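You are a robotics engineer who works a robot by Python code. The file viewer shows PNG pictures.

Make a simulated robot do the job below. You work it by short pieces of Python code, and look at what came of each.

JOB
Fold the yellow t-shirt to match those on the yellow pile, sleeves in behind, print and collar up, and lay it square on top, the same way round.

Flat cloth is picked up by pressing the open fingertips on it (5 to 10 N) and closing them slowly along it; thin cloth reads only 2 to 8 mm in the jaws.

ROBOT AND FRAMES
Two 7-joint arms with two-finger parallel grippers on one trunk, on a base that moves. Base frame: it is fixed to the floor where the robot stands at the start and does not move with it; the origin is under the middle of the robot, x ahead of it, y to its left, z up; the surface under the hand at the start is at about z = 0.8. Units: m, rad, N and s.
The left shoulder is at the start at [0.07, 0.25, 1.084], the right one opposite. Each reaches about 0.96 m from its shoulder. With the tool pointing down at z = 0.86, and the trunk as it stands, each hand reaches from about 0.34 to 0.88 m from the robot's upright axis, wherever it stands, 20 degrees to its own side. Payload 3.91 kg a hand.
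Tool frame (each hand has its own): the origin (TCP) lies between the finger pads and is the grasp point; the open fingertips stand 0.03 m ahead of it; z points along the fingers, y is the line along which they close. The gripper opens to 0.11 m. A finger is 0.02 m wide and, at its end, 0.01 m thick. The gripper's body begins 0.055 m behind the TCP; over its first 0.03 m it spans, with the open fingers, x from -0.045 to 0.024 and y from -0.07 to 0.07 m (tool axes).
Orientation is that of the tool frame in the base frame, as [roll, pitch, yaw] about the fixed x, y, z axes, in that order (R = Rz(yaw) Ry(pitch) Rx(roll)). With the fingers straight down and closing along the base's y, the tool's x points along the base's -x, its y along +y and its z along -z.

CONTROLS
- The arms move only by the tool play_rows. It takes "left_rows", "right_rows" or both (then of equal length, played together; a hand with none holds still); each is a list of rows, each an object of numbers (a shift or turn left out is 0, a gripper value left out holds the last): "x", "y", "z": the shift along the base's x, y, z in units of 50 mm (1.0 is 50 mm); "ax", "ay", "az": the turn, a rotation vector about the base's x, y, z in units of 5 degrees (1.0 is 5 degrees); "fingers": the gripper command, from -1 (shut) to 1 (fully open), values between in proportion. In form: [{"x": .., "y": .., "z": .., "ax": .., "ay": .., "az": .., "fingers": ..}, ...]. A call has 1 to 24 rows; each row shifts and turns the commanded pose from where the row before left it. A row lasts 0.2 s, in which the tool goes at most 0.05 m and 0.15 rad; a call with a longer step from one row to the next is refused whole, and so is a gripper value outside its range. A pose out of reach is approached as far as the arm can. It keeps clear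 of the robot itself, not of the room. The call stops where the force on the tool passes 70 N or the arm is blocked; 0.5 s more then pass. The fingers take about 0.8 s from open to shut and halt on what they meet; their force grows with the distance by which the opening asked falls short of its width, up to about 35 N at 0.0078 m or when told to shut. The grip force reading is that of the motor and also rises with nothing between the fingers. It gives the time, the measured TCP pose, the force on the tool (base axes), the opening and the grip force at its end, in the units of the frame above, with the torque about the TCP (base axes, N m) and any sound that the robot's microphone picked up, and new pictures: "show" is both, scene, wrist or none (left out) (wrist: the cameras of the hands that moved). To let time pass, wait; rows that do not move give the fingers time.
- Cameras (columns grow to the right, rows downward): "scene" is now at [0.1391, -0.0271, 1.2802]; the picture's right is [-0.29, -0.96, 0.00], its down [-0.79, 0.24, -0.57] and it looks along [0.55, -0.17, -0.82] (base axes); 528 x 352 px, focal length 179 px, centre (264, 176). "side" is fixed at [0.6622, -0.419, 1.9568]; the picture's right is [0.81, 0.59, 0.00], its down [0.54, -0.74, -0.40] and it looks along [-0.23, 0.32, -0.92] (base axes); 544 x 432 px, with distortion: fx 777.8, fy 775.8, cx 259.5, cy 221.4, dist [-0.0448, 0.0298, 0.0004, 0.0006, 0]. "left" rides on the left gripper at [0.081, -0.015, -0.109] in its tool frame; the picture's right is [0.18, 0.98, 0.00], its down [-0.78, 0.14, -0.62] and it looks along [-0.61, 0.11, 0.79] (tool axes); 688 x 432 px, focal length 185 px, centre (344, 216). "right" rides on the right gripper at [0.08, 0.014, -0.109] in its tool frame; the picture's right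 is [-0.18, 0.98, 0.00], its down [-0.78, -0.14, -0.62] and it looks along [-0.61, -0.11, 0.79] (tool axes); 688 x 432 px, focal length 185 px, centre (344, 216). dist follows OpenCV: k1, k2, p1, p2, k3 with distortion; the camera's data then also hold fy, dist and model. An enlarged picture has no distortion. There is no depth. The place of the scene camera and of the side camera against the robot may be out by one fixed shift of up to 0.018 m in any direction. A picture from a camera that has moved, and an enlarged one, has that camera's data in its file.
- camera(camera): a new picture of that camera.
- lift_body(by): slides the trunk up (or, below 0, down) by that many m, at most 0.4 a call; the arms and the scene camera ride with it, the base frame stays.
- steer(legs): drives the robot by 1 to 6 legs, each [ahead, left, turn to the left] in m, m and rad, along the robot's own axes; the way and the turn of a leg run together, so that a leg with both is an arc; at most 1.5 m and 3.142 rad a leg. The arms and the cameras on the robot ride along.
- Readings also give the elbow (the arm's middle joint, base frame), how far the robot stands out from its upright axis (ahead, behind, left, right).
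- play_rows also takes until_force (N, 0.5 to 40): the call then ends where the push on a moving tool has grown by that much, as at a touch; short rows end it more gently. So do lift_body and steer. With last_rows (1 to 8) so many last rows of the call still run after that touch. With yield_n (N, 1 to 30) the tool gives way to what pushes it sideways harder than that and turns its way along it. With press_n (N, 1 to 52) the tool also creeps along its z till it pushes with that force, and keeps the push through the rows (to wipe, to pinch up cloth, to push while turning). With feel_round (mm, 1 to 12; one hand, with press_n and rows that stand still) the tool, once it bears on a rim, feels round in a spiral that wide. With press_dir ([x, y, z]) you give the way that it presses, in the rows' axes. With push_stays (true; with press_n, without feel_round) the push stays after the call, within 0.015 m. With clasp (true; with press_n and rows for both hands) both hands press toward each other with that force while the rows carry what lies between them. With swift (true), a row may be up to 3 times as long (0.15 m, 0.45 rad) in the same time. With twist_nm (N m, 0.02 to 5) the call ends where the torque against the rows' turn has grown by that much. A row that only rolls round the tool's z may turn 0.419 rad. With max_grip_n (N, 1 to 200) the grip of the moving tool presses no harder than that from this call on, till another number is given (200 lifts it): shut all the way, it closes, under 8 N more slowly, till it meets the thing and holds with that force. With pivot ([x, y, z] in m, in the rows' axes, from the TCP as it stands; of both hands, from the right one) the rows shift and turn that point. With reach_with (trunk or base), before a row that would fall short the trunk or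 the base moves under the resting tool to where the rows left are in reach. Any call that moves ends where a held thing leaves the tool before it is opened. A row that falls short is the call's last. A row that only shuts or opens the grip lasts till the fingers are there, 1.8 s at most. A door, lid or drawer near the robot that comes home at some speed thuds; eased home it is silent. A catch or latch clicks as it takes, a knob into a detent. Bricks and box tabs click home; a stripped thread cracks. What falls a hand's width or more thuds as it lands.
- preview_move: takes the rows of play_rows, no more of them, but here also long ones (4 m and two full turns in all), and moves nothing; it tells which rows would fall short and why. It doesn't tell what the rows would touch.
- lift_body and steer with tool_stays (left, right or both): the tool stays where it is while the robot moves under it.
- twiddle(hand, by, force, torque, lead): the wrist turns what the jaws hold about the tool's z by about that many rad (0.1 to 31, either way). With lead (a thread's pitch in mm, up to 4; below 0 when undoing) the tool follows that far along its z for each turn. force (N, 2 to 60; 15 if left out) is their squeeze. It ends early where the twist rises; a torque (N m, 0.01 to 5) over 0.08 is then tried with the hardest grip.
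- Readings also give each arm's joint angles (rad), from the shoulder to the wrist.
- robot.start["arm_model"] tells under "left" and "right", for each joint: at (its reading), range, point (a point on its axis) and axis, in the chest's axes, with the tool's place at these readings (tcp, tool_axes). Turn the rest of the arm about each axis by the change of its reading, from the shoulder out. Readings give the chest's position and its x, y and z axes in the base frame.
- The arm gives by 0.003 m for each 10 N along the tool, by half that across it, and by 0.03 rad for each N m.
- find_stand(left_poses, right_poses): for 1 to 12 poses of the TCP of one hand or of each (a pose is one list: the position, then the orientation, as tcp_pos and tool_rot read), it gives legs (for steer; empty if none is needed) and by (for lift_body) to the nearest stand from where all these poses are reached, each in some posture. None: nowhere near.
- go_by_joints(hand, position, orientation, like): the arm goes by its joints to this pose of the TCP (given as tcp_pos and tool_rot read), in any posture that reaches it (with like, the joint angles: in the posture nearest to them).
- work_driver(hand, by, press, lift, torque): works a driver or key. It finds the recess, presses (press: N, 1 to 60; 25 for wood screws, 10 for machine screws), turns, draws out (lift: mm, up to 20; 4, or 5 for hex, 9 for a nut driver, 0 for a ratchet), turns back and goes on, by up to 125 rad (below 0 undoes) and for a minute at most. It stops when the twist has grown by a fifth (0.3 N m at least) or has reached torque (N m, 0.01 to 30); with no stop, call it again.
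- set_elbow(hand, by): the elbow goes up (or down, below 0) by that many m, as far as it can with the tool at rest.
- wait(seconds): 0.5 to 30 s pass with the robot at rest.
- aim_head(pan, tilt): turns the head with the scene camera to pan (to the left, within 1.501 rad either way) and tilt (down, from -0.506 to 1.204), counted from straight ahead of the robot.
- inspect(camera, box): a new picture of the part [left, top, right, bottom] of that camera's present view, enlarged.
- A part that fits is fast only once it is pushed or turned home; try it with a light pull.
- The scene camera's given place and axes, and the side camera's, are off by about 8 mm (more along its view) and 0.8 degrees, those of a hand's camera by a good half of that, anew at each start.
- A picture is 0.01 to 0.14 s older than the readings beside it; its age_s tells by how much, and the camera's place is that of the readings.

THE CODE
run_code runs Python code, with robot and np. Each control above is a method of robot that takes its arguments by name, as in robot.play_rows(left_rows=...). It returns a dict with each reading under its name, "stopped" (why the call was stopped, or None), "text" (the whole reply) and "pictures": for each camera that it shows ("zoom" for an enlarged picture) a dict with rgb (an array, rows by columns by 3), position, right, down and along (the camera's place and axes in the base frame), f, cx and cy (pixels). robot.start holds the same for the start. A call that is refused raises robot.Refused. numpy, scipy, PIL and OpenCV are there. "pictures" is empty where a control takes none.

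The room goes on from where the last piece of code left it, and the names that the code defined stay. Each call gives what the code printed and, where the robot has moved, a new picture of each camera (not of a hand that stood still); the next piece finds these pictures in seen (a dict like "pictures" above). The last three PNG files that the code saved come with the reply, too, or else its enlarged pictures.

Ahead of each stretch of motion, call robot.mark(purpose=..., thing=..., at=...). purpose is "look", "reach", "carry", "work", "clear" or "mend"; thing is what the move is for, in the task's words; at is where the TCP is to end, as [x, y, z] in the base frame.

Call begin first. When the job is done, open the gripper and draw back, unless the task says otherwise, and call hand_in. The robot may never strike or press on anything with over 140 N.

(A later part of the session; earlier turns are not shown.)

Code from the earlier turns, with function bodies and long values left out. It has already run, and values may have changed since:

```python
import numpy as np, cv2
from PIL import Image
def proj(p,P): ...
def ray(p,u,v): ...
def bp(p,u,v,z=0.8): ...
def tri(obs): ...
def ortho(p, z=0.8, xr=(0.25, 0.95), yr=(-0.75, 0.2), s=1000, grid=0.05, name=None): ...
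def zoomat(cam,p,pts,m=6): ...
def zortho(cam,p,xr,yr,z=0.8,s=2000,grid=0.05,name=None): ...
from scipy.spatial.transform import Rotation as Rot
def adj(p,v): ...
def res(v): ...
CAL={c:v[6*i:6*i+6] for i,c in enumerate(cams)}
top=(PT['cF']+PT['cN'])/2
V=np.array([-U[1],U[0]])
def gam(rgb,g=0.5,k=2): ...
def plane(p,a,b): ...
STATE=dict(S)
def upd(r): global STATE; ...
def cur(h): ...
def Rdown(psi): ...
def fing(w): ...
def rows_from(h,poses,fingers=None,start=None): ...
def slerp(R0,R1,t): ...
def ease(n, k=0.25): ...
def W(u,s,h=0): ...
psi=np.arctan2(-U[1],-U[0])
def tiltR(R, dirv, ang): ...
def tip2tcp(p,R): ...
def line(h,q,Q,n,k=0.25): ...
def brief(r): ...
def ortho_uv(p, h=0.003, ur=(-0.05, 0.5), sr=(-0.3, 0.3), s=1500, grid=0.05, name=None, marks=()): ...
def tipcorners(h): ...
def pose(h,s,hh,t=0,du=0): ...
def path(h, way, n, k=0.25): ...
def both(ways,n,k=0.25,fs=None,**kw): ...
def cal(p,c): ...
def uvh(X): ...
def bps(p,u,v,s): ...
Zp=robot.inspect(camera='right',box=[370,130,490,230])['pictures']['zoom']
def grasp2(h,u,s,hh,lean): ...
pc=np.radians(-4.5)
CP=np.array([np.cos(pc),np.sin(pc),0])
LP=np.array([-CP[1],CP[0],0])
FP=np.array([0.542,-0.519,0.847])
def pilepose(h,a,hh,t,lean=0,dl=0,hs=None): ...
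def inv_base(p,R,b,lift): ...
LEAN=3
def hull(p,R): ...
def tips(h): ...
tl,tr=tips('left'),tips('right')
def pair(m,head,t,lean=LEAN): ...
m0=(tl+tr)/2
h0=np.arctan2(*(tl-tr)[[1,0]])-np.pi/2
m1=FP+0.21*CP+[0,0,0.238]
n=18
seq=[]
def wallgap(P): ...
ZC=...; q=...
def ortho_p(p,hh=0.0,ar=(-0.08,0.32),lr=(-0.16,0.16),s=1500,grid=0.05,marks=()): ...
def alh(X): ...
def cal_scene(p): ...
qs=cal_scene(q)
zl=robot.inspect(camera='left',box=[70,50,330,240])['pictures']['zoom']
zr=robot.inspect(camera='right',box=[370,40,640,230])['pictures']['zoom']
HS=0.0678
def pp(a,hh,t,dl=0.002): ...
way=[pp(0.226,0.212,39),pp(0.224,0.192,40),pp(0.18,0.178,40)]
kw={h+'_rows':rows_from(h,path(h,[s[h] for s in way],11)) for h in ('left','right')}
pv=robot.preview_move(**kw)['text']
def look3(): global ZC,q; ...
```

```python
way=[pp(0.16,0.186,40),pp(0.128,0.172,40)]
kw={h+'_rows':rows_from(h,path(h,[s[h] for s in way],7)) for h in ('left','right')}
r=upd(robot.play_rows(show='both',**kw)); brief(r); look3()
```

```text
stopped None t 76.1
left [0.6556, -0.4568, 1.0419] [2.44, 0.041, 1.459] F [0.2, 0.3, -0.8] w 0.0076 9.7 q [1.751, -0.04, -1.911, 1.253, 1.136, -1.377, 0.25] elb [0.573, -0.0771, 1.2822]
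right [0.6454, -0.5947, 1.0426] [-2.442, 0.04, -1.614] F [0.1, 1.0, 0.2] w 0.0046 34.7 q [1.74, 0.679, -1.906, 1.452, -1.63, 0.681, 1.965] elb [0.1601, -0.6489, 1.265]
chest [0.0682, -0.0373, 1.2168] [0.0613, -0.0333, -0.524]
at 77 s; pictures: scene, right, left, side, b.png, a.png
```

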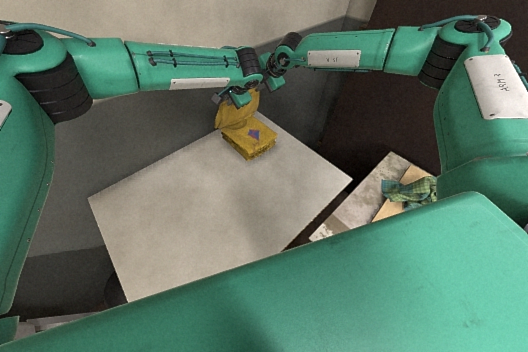

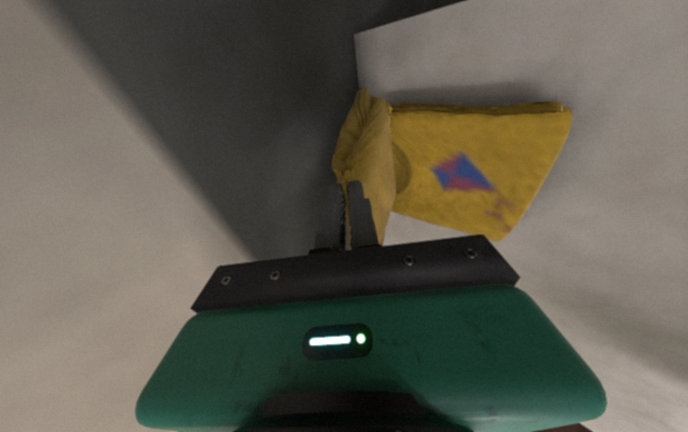

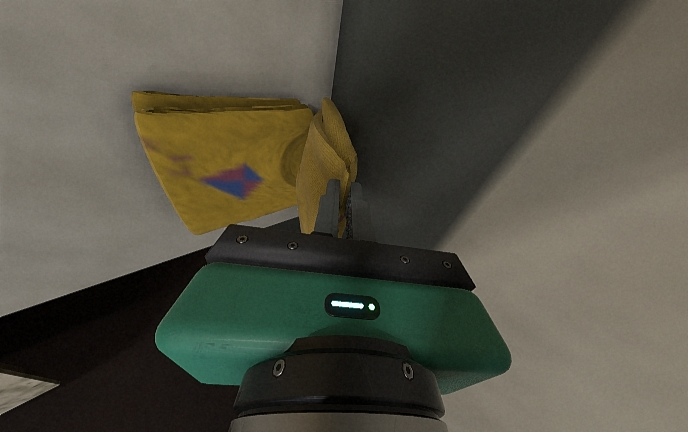

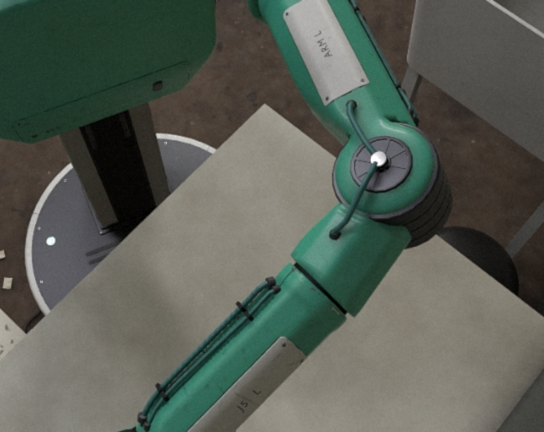

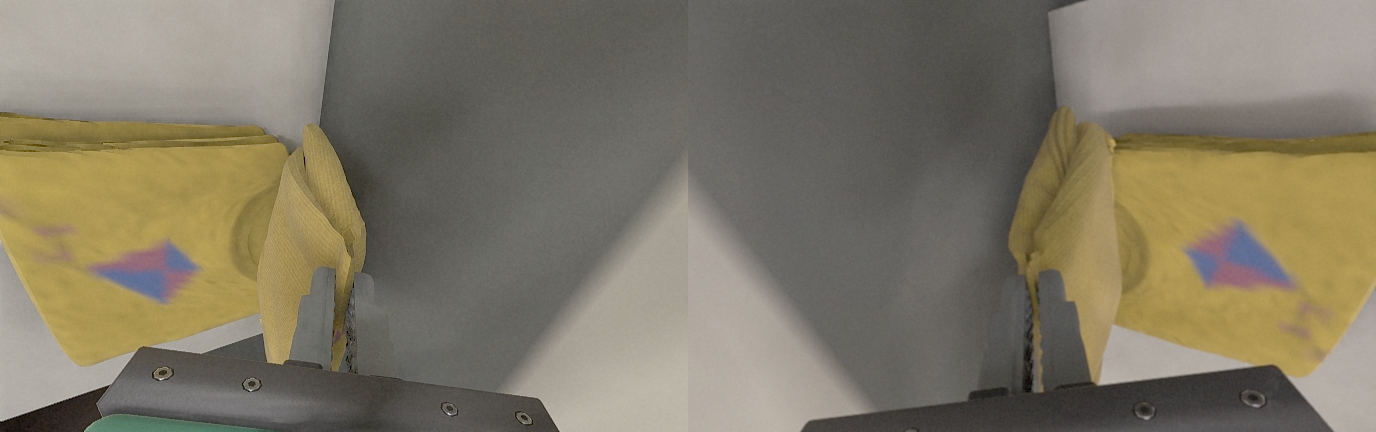

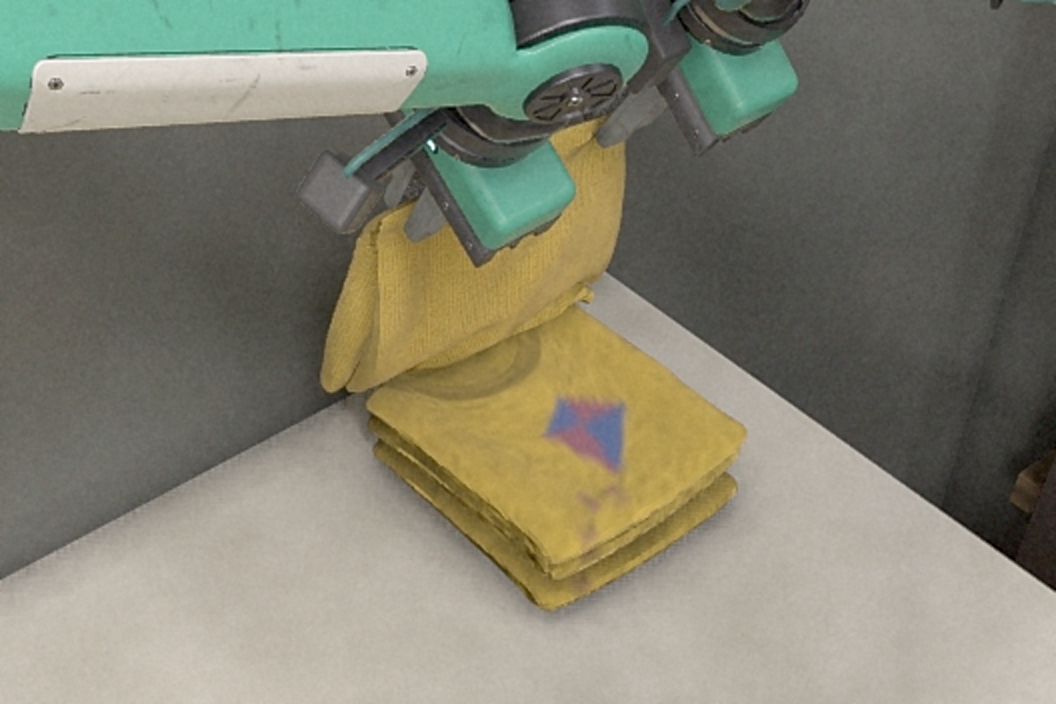

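```python
a=robot.inspect(camera='scene',box=[212,98,268,135])['pictures']['zoom']['rgb']
b=robot.inspect(camera='right',box=[335,80,425,150])['pictures']['zoom']['rgb']
c=robot.inspect(camera='left',box=[275,85,365,155])['pictures']['zoom']['rgb']
Image.fromarray(gam(a,0.7,2)).save('a.png');Image.fromarray(gam(np.hstack([c,b]),0.6,1)).save('b.png')
```

```text
at 77 s; pictures: a.png, b.png
```

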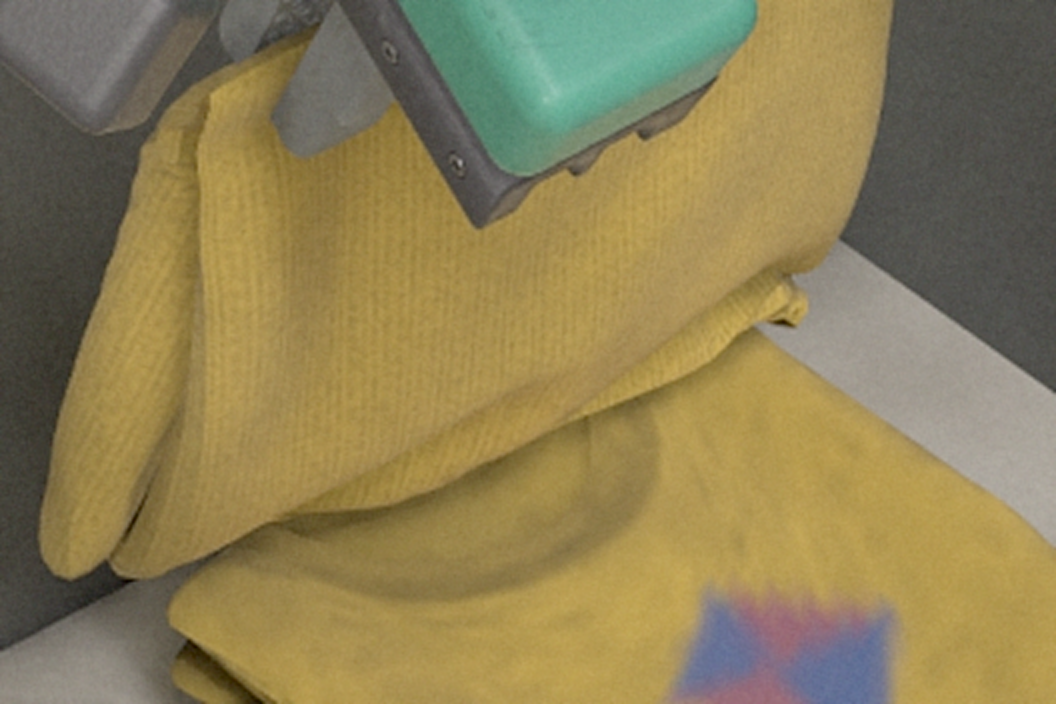

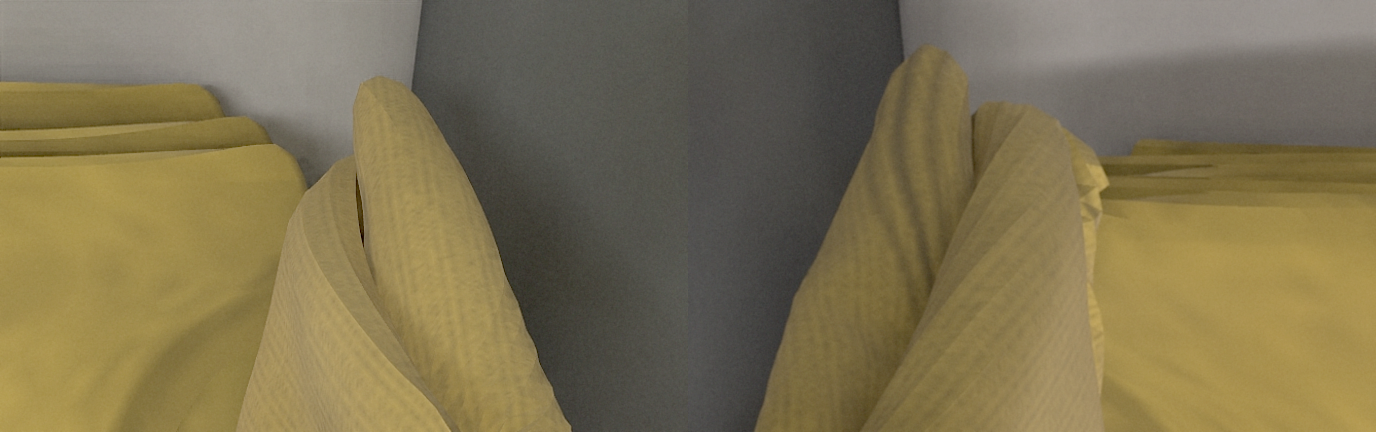

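```python
way=[pp(0.11,0.172,40),pp(0.086,0.16,40)]
kw={h+'_rows':rows_from(h,path(h,[s[h] for s in way],6)) for h in ('left','right')}
r=upd(robot.play_rows(show='both',**kw)); brief(r)
def look4(sb=[212,95,280,145]):
    a=robot.inspect(camera='scene',box=sb)['pictures']['zoom']['rgb']
    b=robot.inspect(camera='right',box=[270,70,450,210])['pictures']['zoom']['rgb']
    c=robot.inspect(camera='left',box=[240,70,420,210])['pictures']['zoom']['rgb']
    Image.fromarray(gam(a,0.7,2)).save('a.png');Image.fromarray(gam(np.hstack([c,b]),0.6,1)).save('b.png')
look4()
```

```text
stopped None t 78.6
left [0.6142, -0.4531, 1.0302] [2.442, 0.04, 1.459] F [0.1, 0.2, -0.7] w 0.0076 10.1 q [1.754, -0.061, -1.922, 1.342, 1.133, -1.414, 0.351] elb [0.5679, -0.083, 1.2841]
right [0.6034, -0.592, 1.0296] [-2.442, 0.042, -1.614] F [0.3, 1.1, 0.4] w 0.0046 34.7 q [1.761, 0.773, -1.951, 1.597, -1.716, 0.654, 2.053] elb [0.125, -0.6619, 1.267]
chest [0.0676, -0.0373, 1.2174] [0.0613, -0.0333, -0.524]
at 79 s; pictures: scene, right, left, side, a.png, b.png
```

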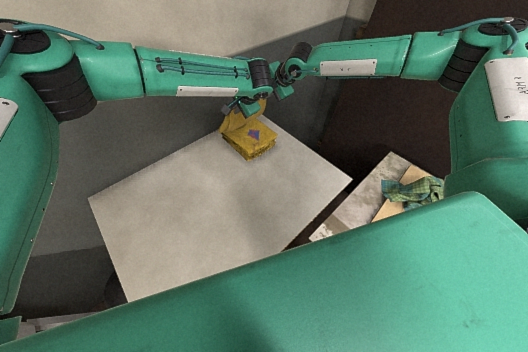

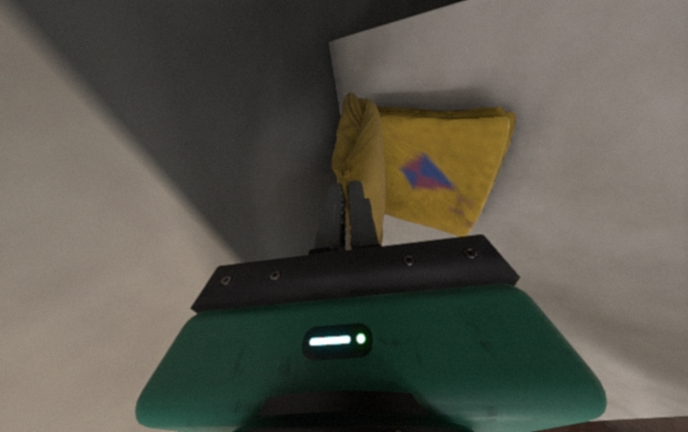

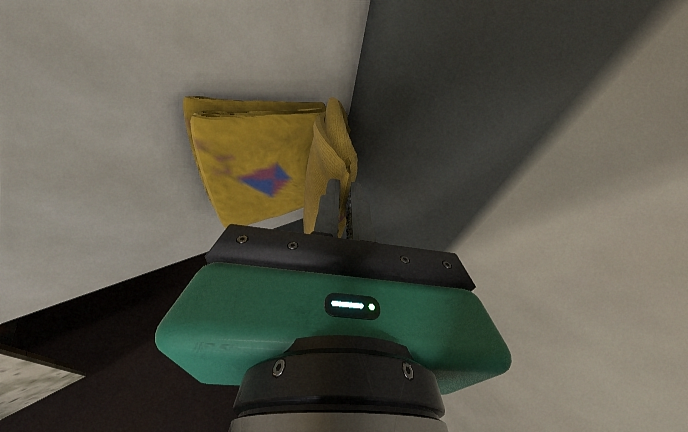

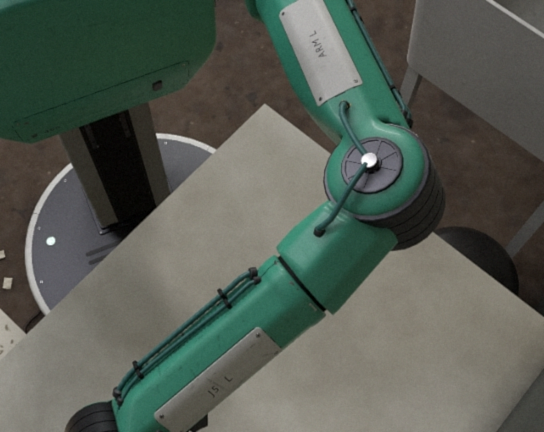

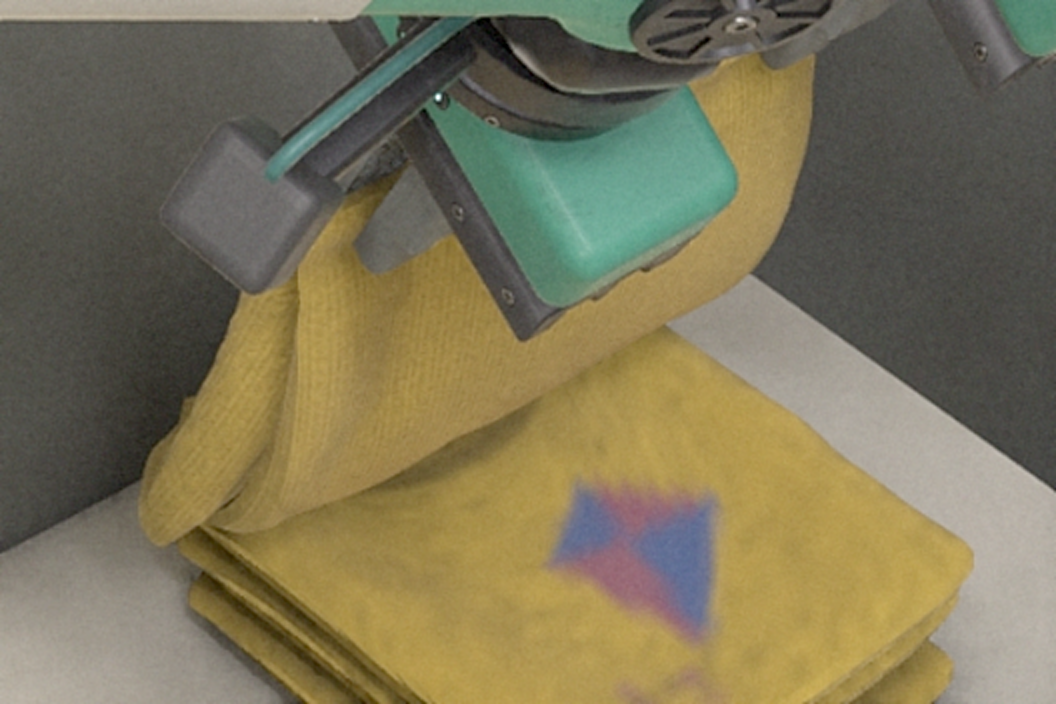

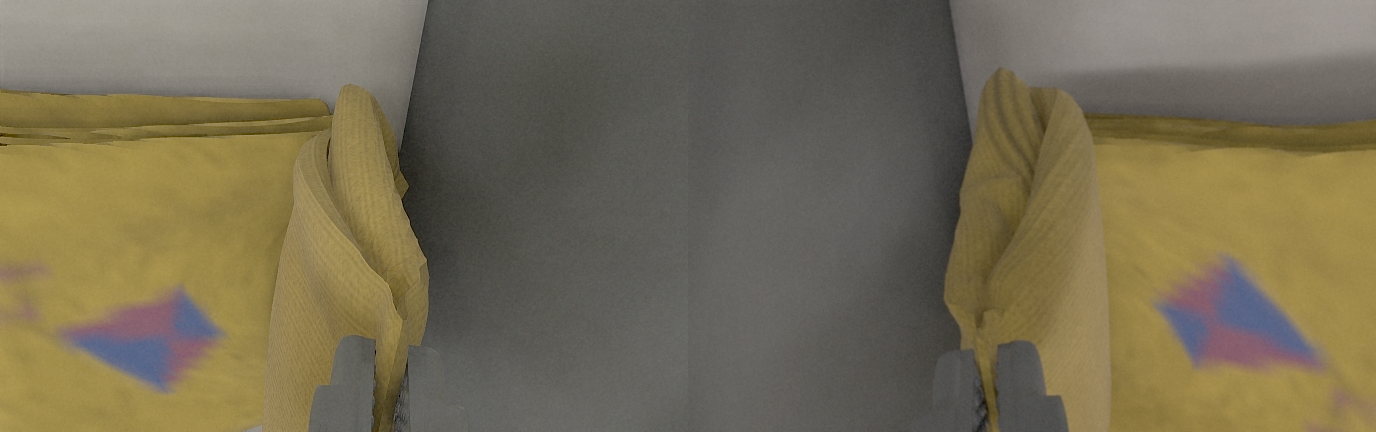

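```python
way=[pp(0.062,0.118,40),pp(0.034,0.07,40)]
kw={h+'_rows':rows_from(h,path(h,[s[h] for s in way],9)) for h in ('left','right')}
pv=robot.preview_move(**kw)['text']; print(pv)
r=upd(robot.play_rows(show='both',**kw)); brief(r); PD=r['pictures']
a=robot.inspect(camera='scene',box=[205,95,290,165])['pictures']['zoom']
b=robot.inspect(camera='right',box=[220,60,480,245])['pictures']['zoom']
c=robot.inspect(camera='left',box=[210,60,470,245])['pictures']['zoom']
Image.fromarray(gam(a['rgb'],0.7,2)).save('a.png');Image.fromarray(gam(np.hstack([c['rgb'],b['rgb']]),0.6,1)).save('b.png')
Image.fromarray(np.hstack([ortho_p(c,0.02),ortho_p(b,0.02)])).save('c.png')
```

```text
every row is in reach
stopped None t 81.0
left [0.5619, -0.4483, 0.9397] [2.442, 0.042, 1.459] F [0.0, 0.2, -0.4] w 0.0076 9.8 q [1.632, -0.126, -1.997, 1.386, 1.031, -1.414, 0.524] elb [0.557, -0.106, 1.2331]
right [0.5515, -0.5869, 0.9396] [-2.443, 0.042, -1.614] F [0.3, 1.2, 0.5] w 0.0046 35.1 q [1.649, 0.857, -2.021, 1.71, -1.984, 0.538, 2.239] elb [0.0961, -0.6728, 1.23]
chest [0.0673, -0.0373, 1.2169] [0.0613, -0.0333, -0.524]
at 81 s; pictures: scene, right, left, side, a.png, b.png, c.png
```

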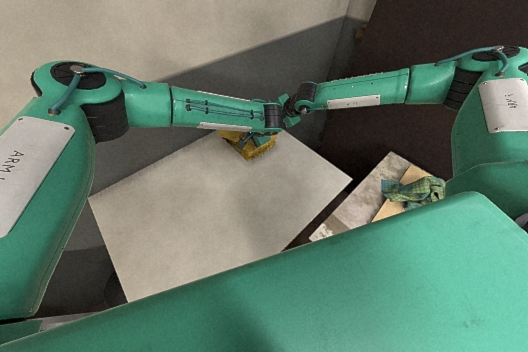

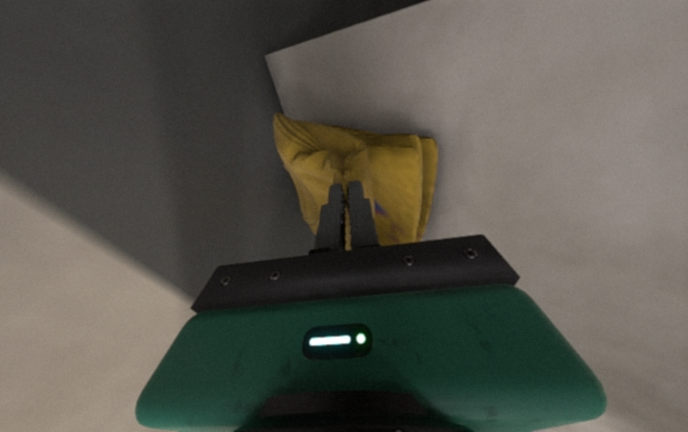

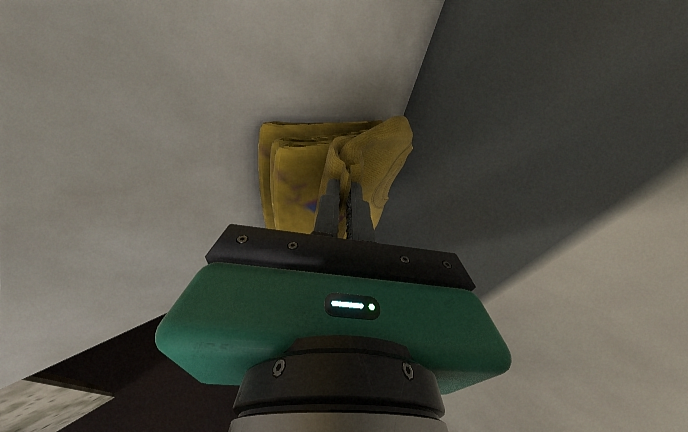

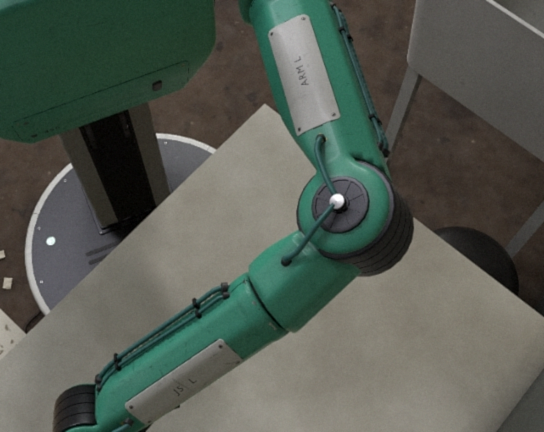

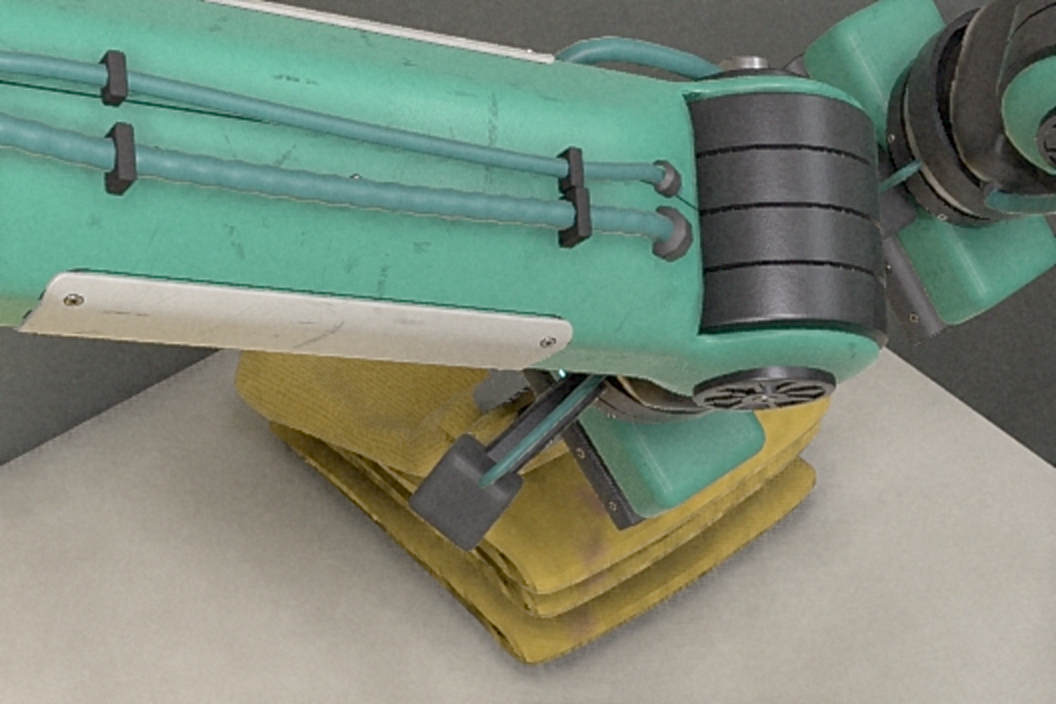

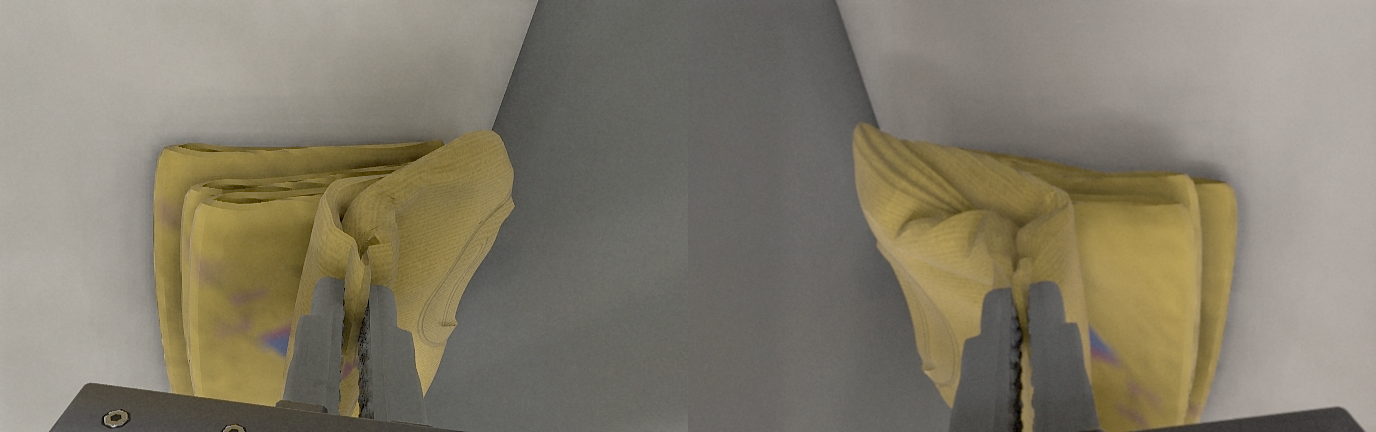

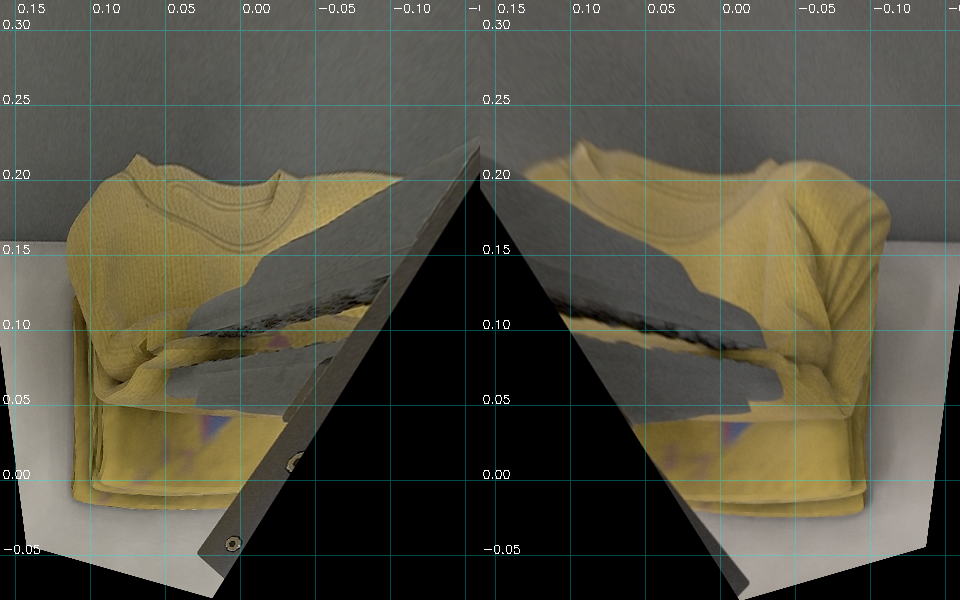

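```python
way=[pp(0.016,0.04,42,0.0),pp(0.007,0.018,44,0.0)]
kw={h+'_rows':rows_from(h,path(h,[s[h] for s in way],7)) for h in ('left','right')}
pv=robot.preview_move(**kw)['text']; print(pv)
r=upd(robot.play_rows(show='both',**kw)); brief(r); PD=r['pictures']
b=robot.inspect(camera='right',box=[200,60,460,245])['pictures']['zoom']
c=robot.inspect(camera='left',box=[230,60,490,245])['pictures']['zoom']
Image.fromarray(gam(np.hstack([c['rgb'],b['rgb']]),0.6,1)).save('b.png')
Image.fromarray(np.hstack([ortho_p(c,0.02),ortho_p(b,0.02)])).save('c.png')
```

```text
every row is in reach
stopped None t 87.2
left [0.5322, -0.4495, 0.889] [2.365, 0.035, 1.454] F [-1.7, 1.0, 5.8] w 0.0086 13.3 q [1.557, -0.211, -2.087, 1.356, 0.941, -1.429, 0.635] elb [0.5349, -0.13, 1.203]
right [0.5213, -0.5866, 0.8908] [-2.37, 0.033, -1.615] F [-2.0, 2.1, 8.2] w 0.0047 35.3 q [1.485, 0.927, -1.958, 1.754, -2.3, 0.463, 2.414] elb [0.067, -0.6779, 1.189]
chest [0.0654, -0.0363, 1.2176] [0.0612, -0.0333, -0.524]
at 87 s; pictures: scene, right, left, side, b.png, c.png
```

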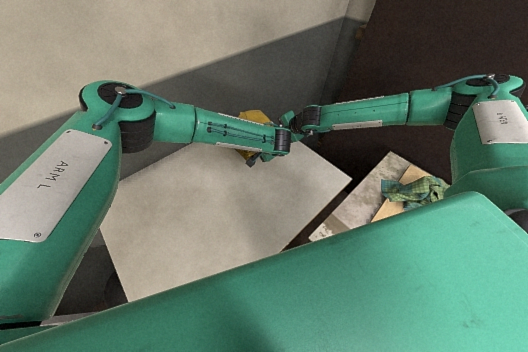

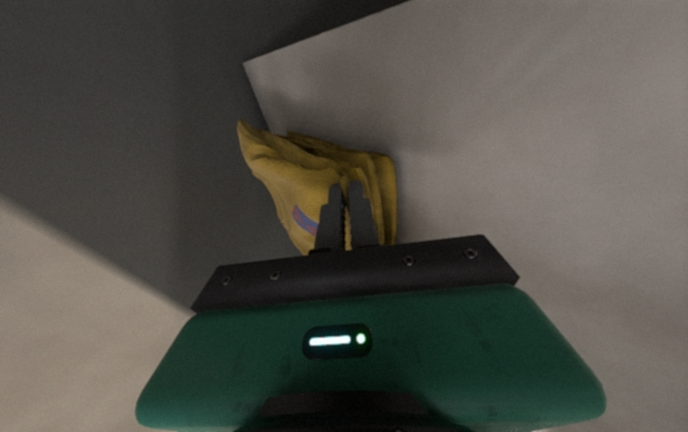

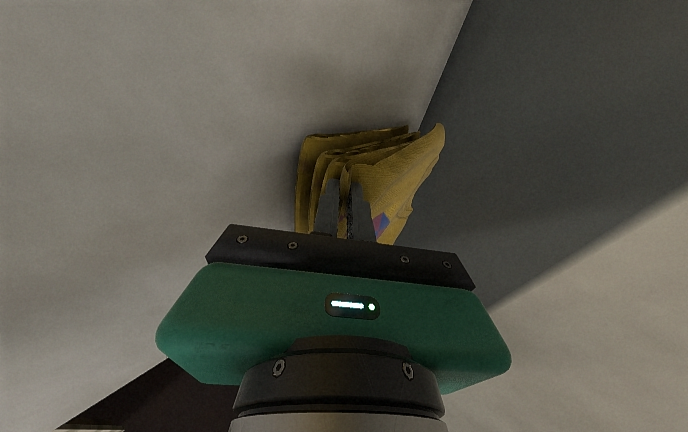

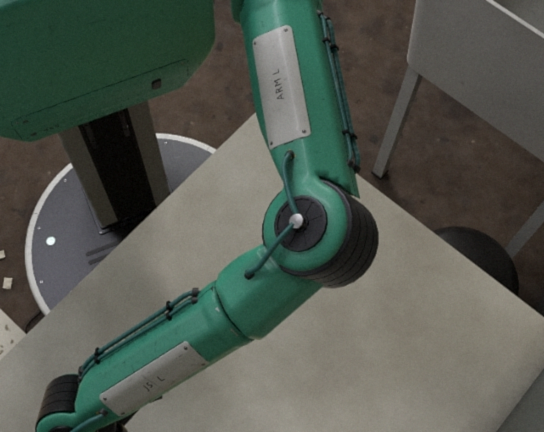

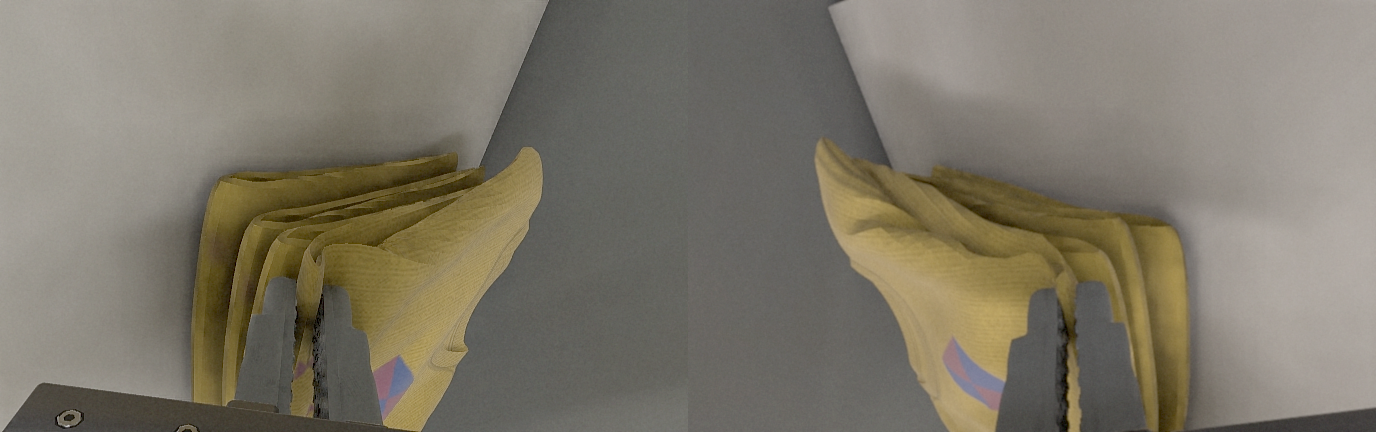

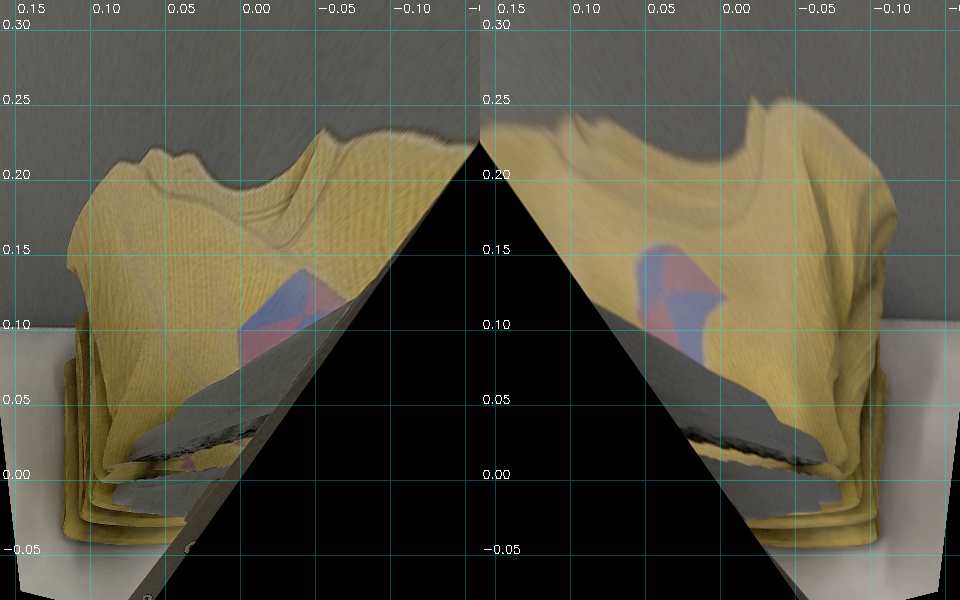

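```python
def pairpath(keys,n,k=0.3):
    # keys: list of (mid tip, heading, tilt); smooth spline through them
    from scipy.interpolate import PchipInterpolator
    K=np.array([np.r_[m,hd,t] for m,hd,t in keys])
    d=np.r_[0,np.cumsum(np.sqrt((np.diff(K[:,:3],axis=0)**2).sum(1)+(0.15*np.diff(K[:,3]))**2+(0.15*np.radians(np.diff(K[:,4])))**2))]
    X=PchipInterpolator(d,K)(ease(n,k)*d[-1])
    return [pair(x[:3],x[3],x[4]) for x in X]
def play_seq(seq,fs=None,check=True,**kw):
    rows={h+'_rows':rows_from(h,[s[h] for s in seq],fs) for h in ('left','right')}
    if check:
        pv=robot.preview_move(**rows)['text']
        if not pv.startswith('every'): print(pv); return None
    r=upd(robot.play_rows(**rows,**kw)); brief(r); return r
b=STATE['robot x, y, heading']; Rb=Rot.from_euler('z',b[2]).as_matrix()
target=W(0.0,0.02,0.27); mpre=Rb@target+[b[0],b[1],0]; print(mpre)
m0=(tips('left')+tips('right'))/2
keys=[(m0,pc,44),(FP+0.04*CP+[0,0,0.12],pc,35),(FP+0.08*CP+0.02*LP+[0,0,0.235],pc+0.12,20),(FP+0.08*CP+0.14*LP+[0,0,0.24],pc+0.55,8),(mpre,psi+b[2],0)]
seq=pairpath(keys,24)
print([round(min(wallgap(hull(*s[h])) for h in s),3) for s in seq][::3])
robot.mark(purpose='mend',thing='yellow t-shirt back to the table, to refold the far side',at=[float(x) for x in W(0.22,-0.048,0.04)])
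r=play_seq(seq,show='both')
```

```text
[ 0.61554657 -0.22231804  1.07      ]
[np.float64(0.258), np.float64(0.236), np.float64(0.192), np.float64(0.132), np.float64(0.091), np.float64(0.07), np.float64(0.056), np.float64(0.053)]
stopped None t 93.2
left [0.5604, -0.1829, 1.0983] [-3.134, 0.051, 2.527] F [0.2, 0.1, -0.4] w 0.0074 9.1 q [1.789, 0.648, -1.621, 2.012, 1.712, -1.546, 1.265] elb [0.641, 0.1838, 1.2869]
right [0.6732, -0.2632, 1.0958] [3.14, 0.056, -0.615] F [-0.1, -0.1, -0.5] w 0.0042 35.0 q [1.836, -0.038, -1.815, 1.086, -1.169, 1.499, 1.166] elb [0.353, -0.446, 1.3161]
chest [0.0691, -0.0346, 1.2164] [0.0613, -0.0333, -0.524]
at 93 s; pictures: scene, right, left, side
```

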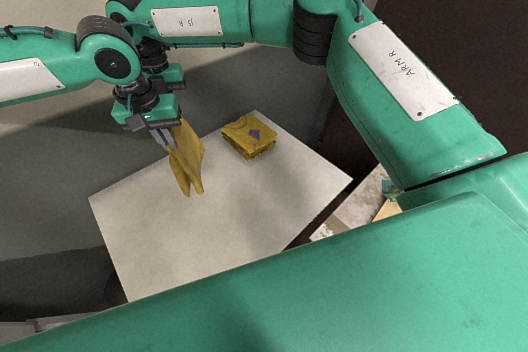

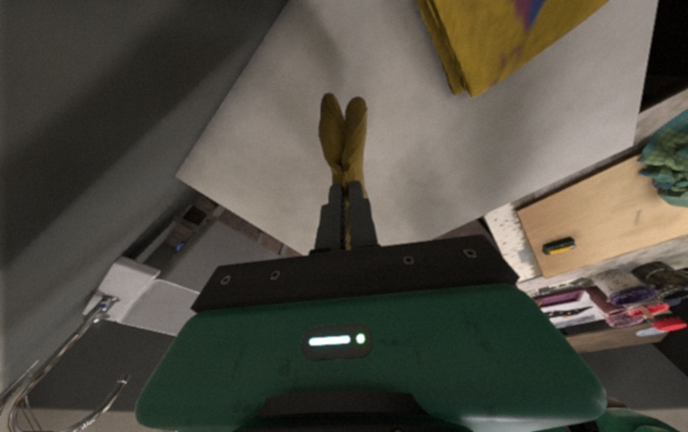

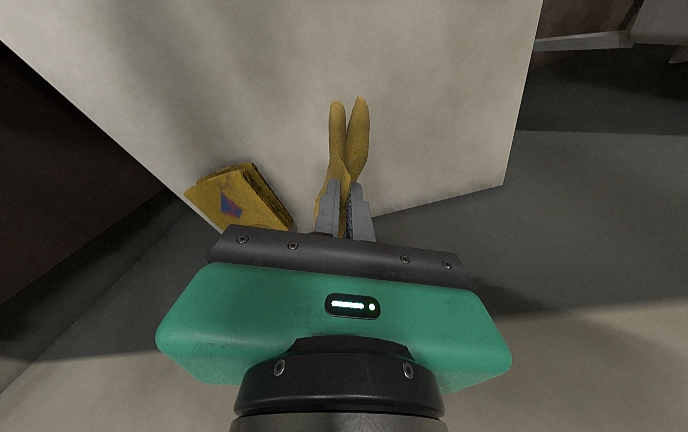

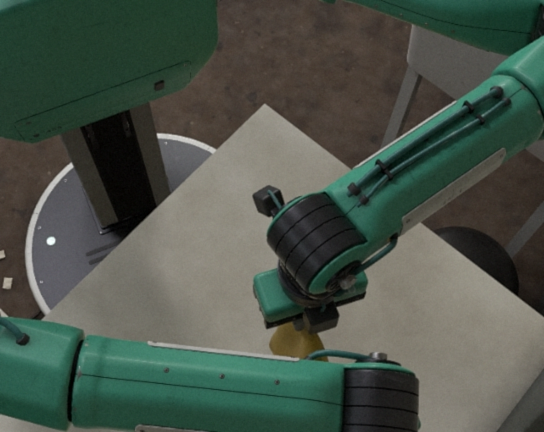

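```python
r=upd(robot.steer(legs=[[-0.069,0.016,0.52]])); brief(r)
q=robot.inspect(camera='scene',box=[90,70,260,220])['pictures']['zoom']
Image.fromarray(gam(q['rgb'],0.7,2)).save('a.png')
print([np.round(uvh(tips(h)),3) for h in ('left','right')])
```

```text
stopped None t 96.1
left [0.5109, 0.1128, 1.0969] [-3.135, 0.049, 3.042] F [-0.5, 0.2, -0.7] w 0.0074 8.9 q [1.787, 0.646, -1.623, 2.011, 1.71, -1.546, 1.265] elb [0.4, 0.4731, 1.287]
right [0.6486, 0.0978, 1.0952] [3.14, 0.053, -0.103] F [-0.2, -0.4, -0.6] w 0.0042 35.3 q [1.838, -0.037, -1.817, 1.089, -1.173, 1.496, 1.171] elb [0.459, -0.218, 1.317]
chest [0.0099, 0.0004, 1.2161] [0.0041, -0.0009, -0.001]
[array([ 0.007, -0.042,  0.267]), array([0.009, 0.094, 0.265])]
at 96 s; pictures: scene, right, left, side, a.png
```

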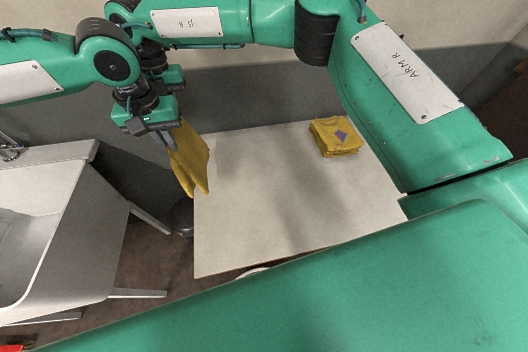

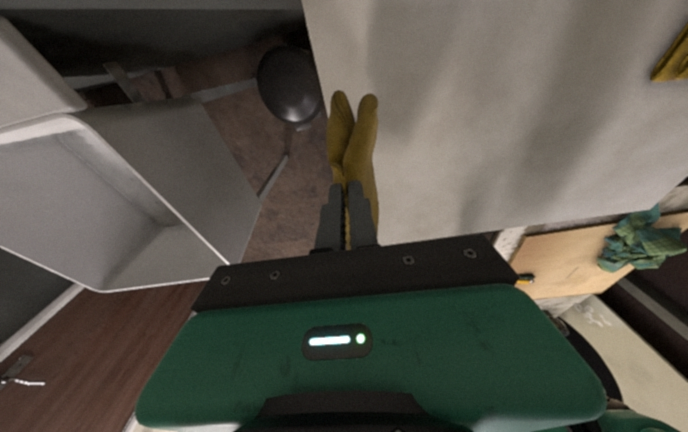

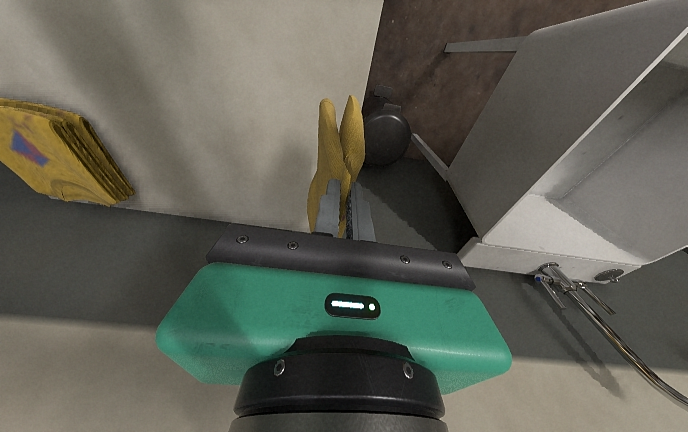

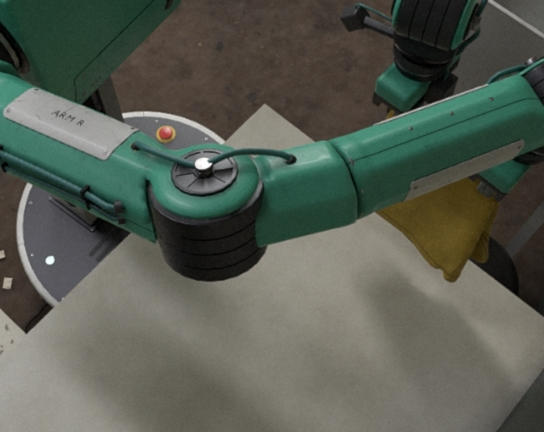

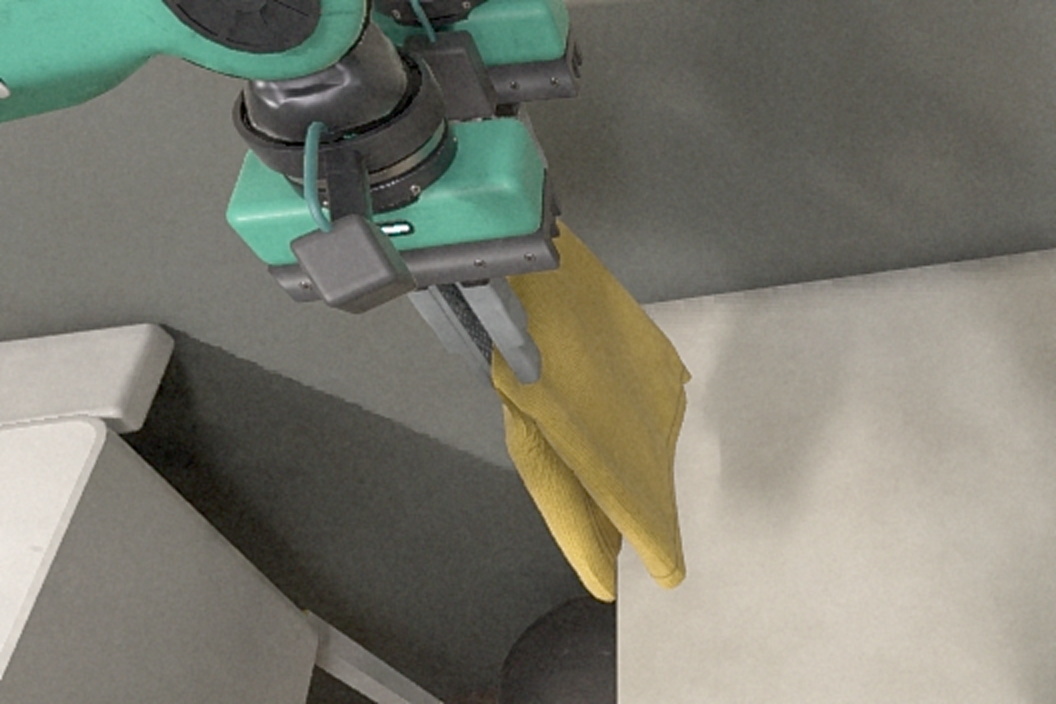

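```python
m0=(tips('left')+tips('right'))/2; SC=0.02
keys=[(m0,psi,0),(W(0.012,SC,0.215),psi,8),(W(0.045,SC,0.18),psi,15),(W(0.125,SC,0.115),psi,25),(W(0.185,SC,0.055),psi,33),(W(0.218,SC,0.017),psi,36)]
r=play_seq(pairpath(keys,20),show='both')
b=robot.inspect(camera='right',box=[200,60,460,245])['pictures']['zoom']
c=robot.inspect(camera='left',box=[230,60,490,245])['pictures']['zoom']
Image.fromarray(gam(np.hstack([c['rgb'],b['rgb']]),0.6,1)).save('b.png')
q=cal_scene(robot.inspect(camera='scene',box=[170,110,310,220])['pictures']['zoom'])
Image.fromarray(gam(q['rgb'],0.7,2)).save('a.png')
ortho_uv(cal(robot.camera(camera='side')['pictures']['side'],'side'),h=0.025,ur=(-0.05,0.35),sr=(-0.15,0.2),name='c.png');
```

```text
stopped None t 104.0
left [0.4832, -0.1131, 0.8418] [2.515, 0.046, 3.02] F [0.4, 0.3, 0.0] w 0.0072 9.1 q [1.426, -0.293, -2.023, 1.264, 1.457, -1.758, 1.503] elb [0.4471, 0.1151, 1.1529]
right [0.6216, -0.1256, 0.842] [-2.517, 0.04, -0.065] F [0.8, 1.0, 1.1] w 0.004 34.5 q [1.309, 0.686, -1.751, 1.518, -1.222, 0.785, 0.651] elb [0.3811, -0.4899, 1.1301]
chest [0.0087, -0.0022, 1.2164] [0.0041, -0.0009, -0.001]
at 104 s; pictures: scene, right, left, side, b.png, a.png, c.png
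```

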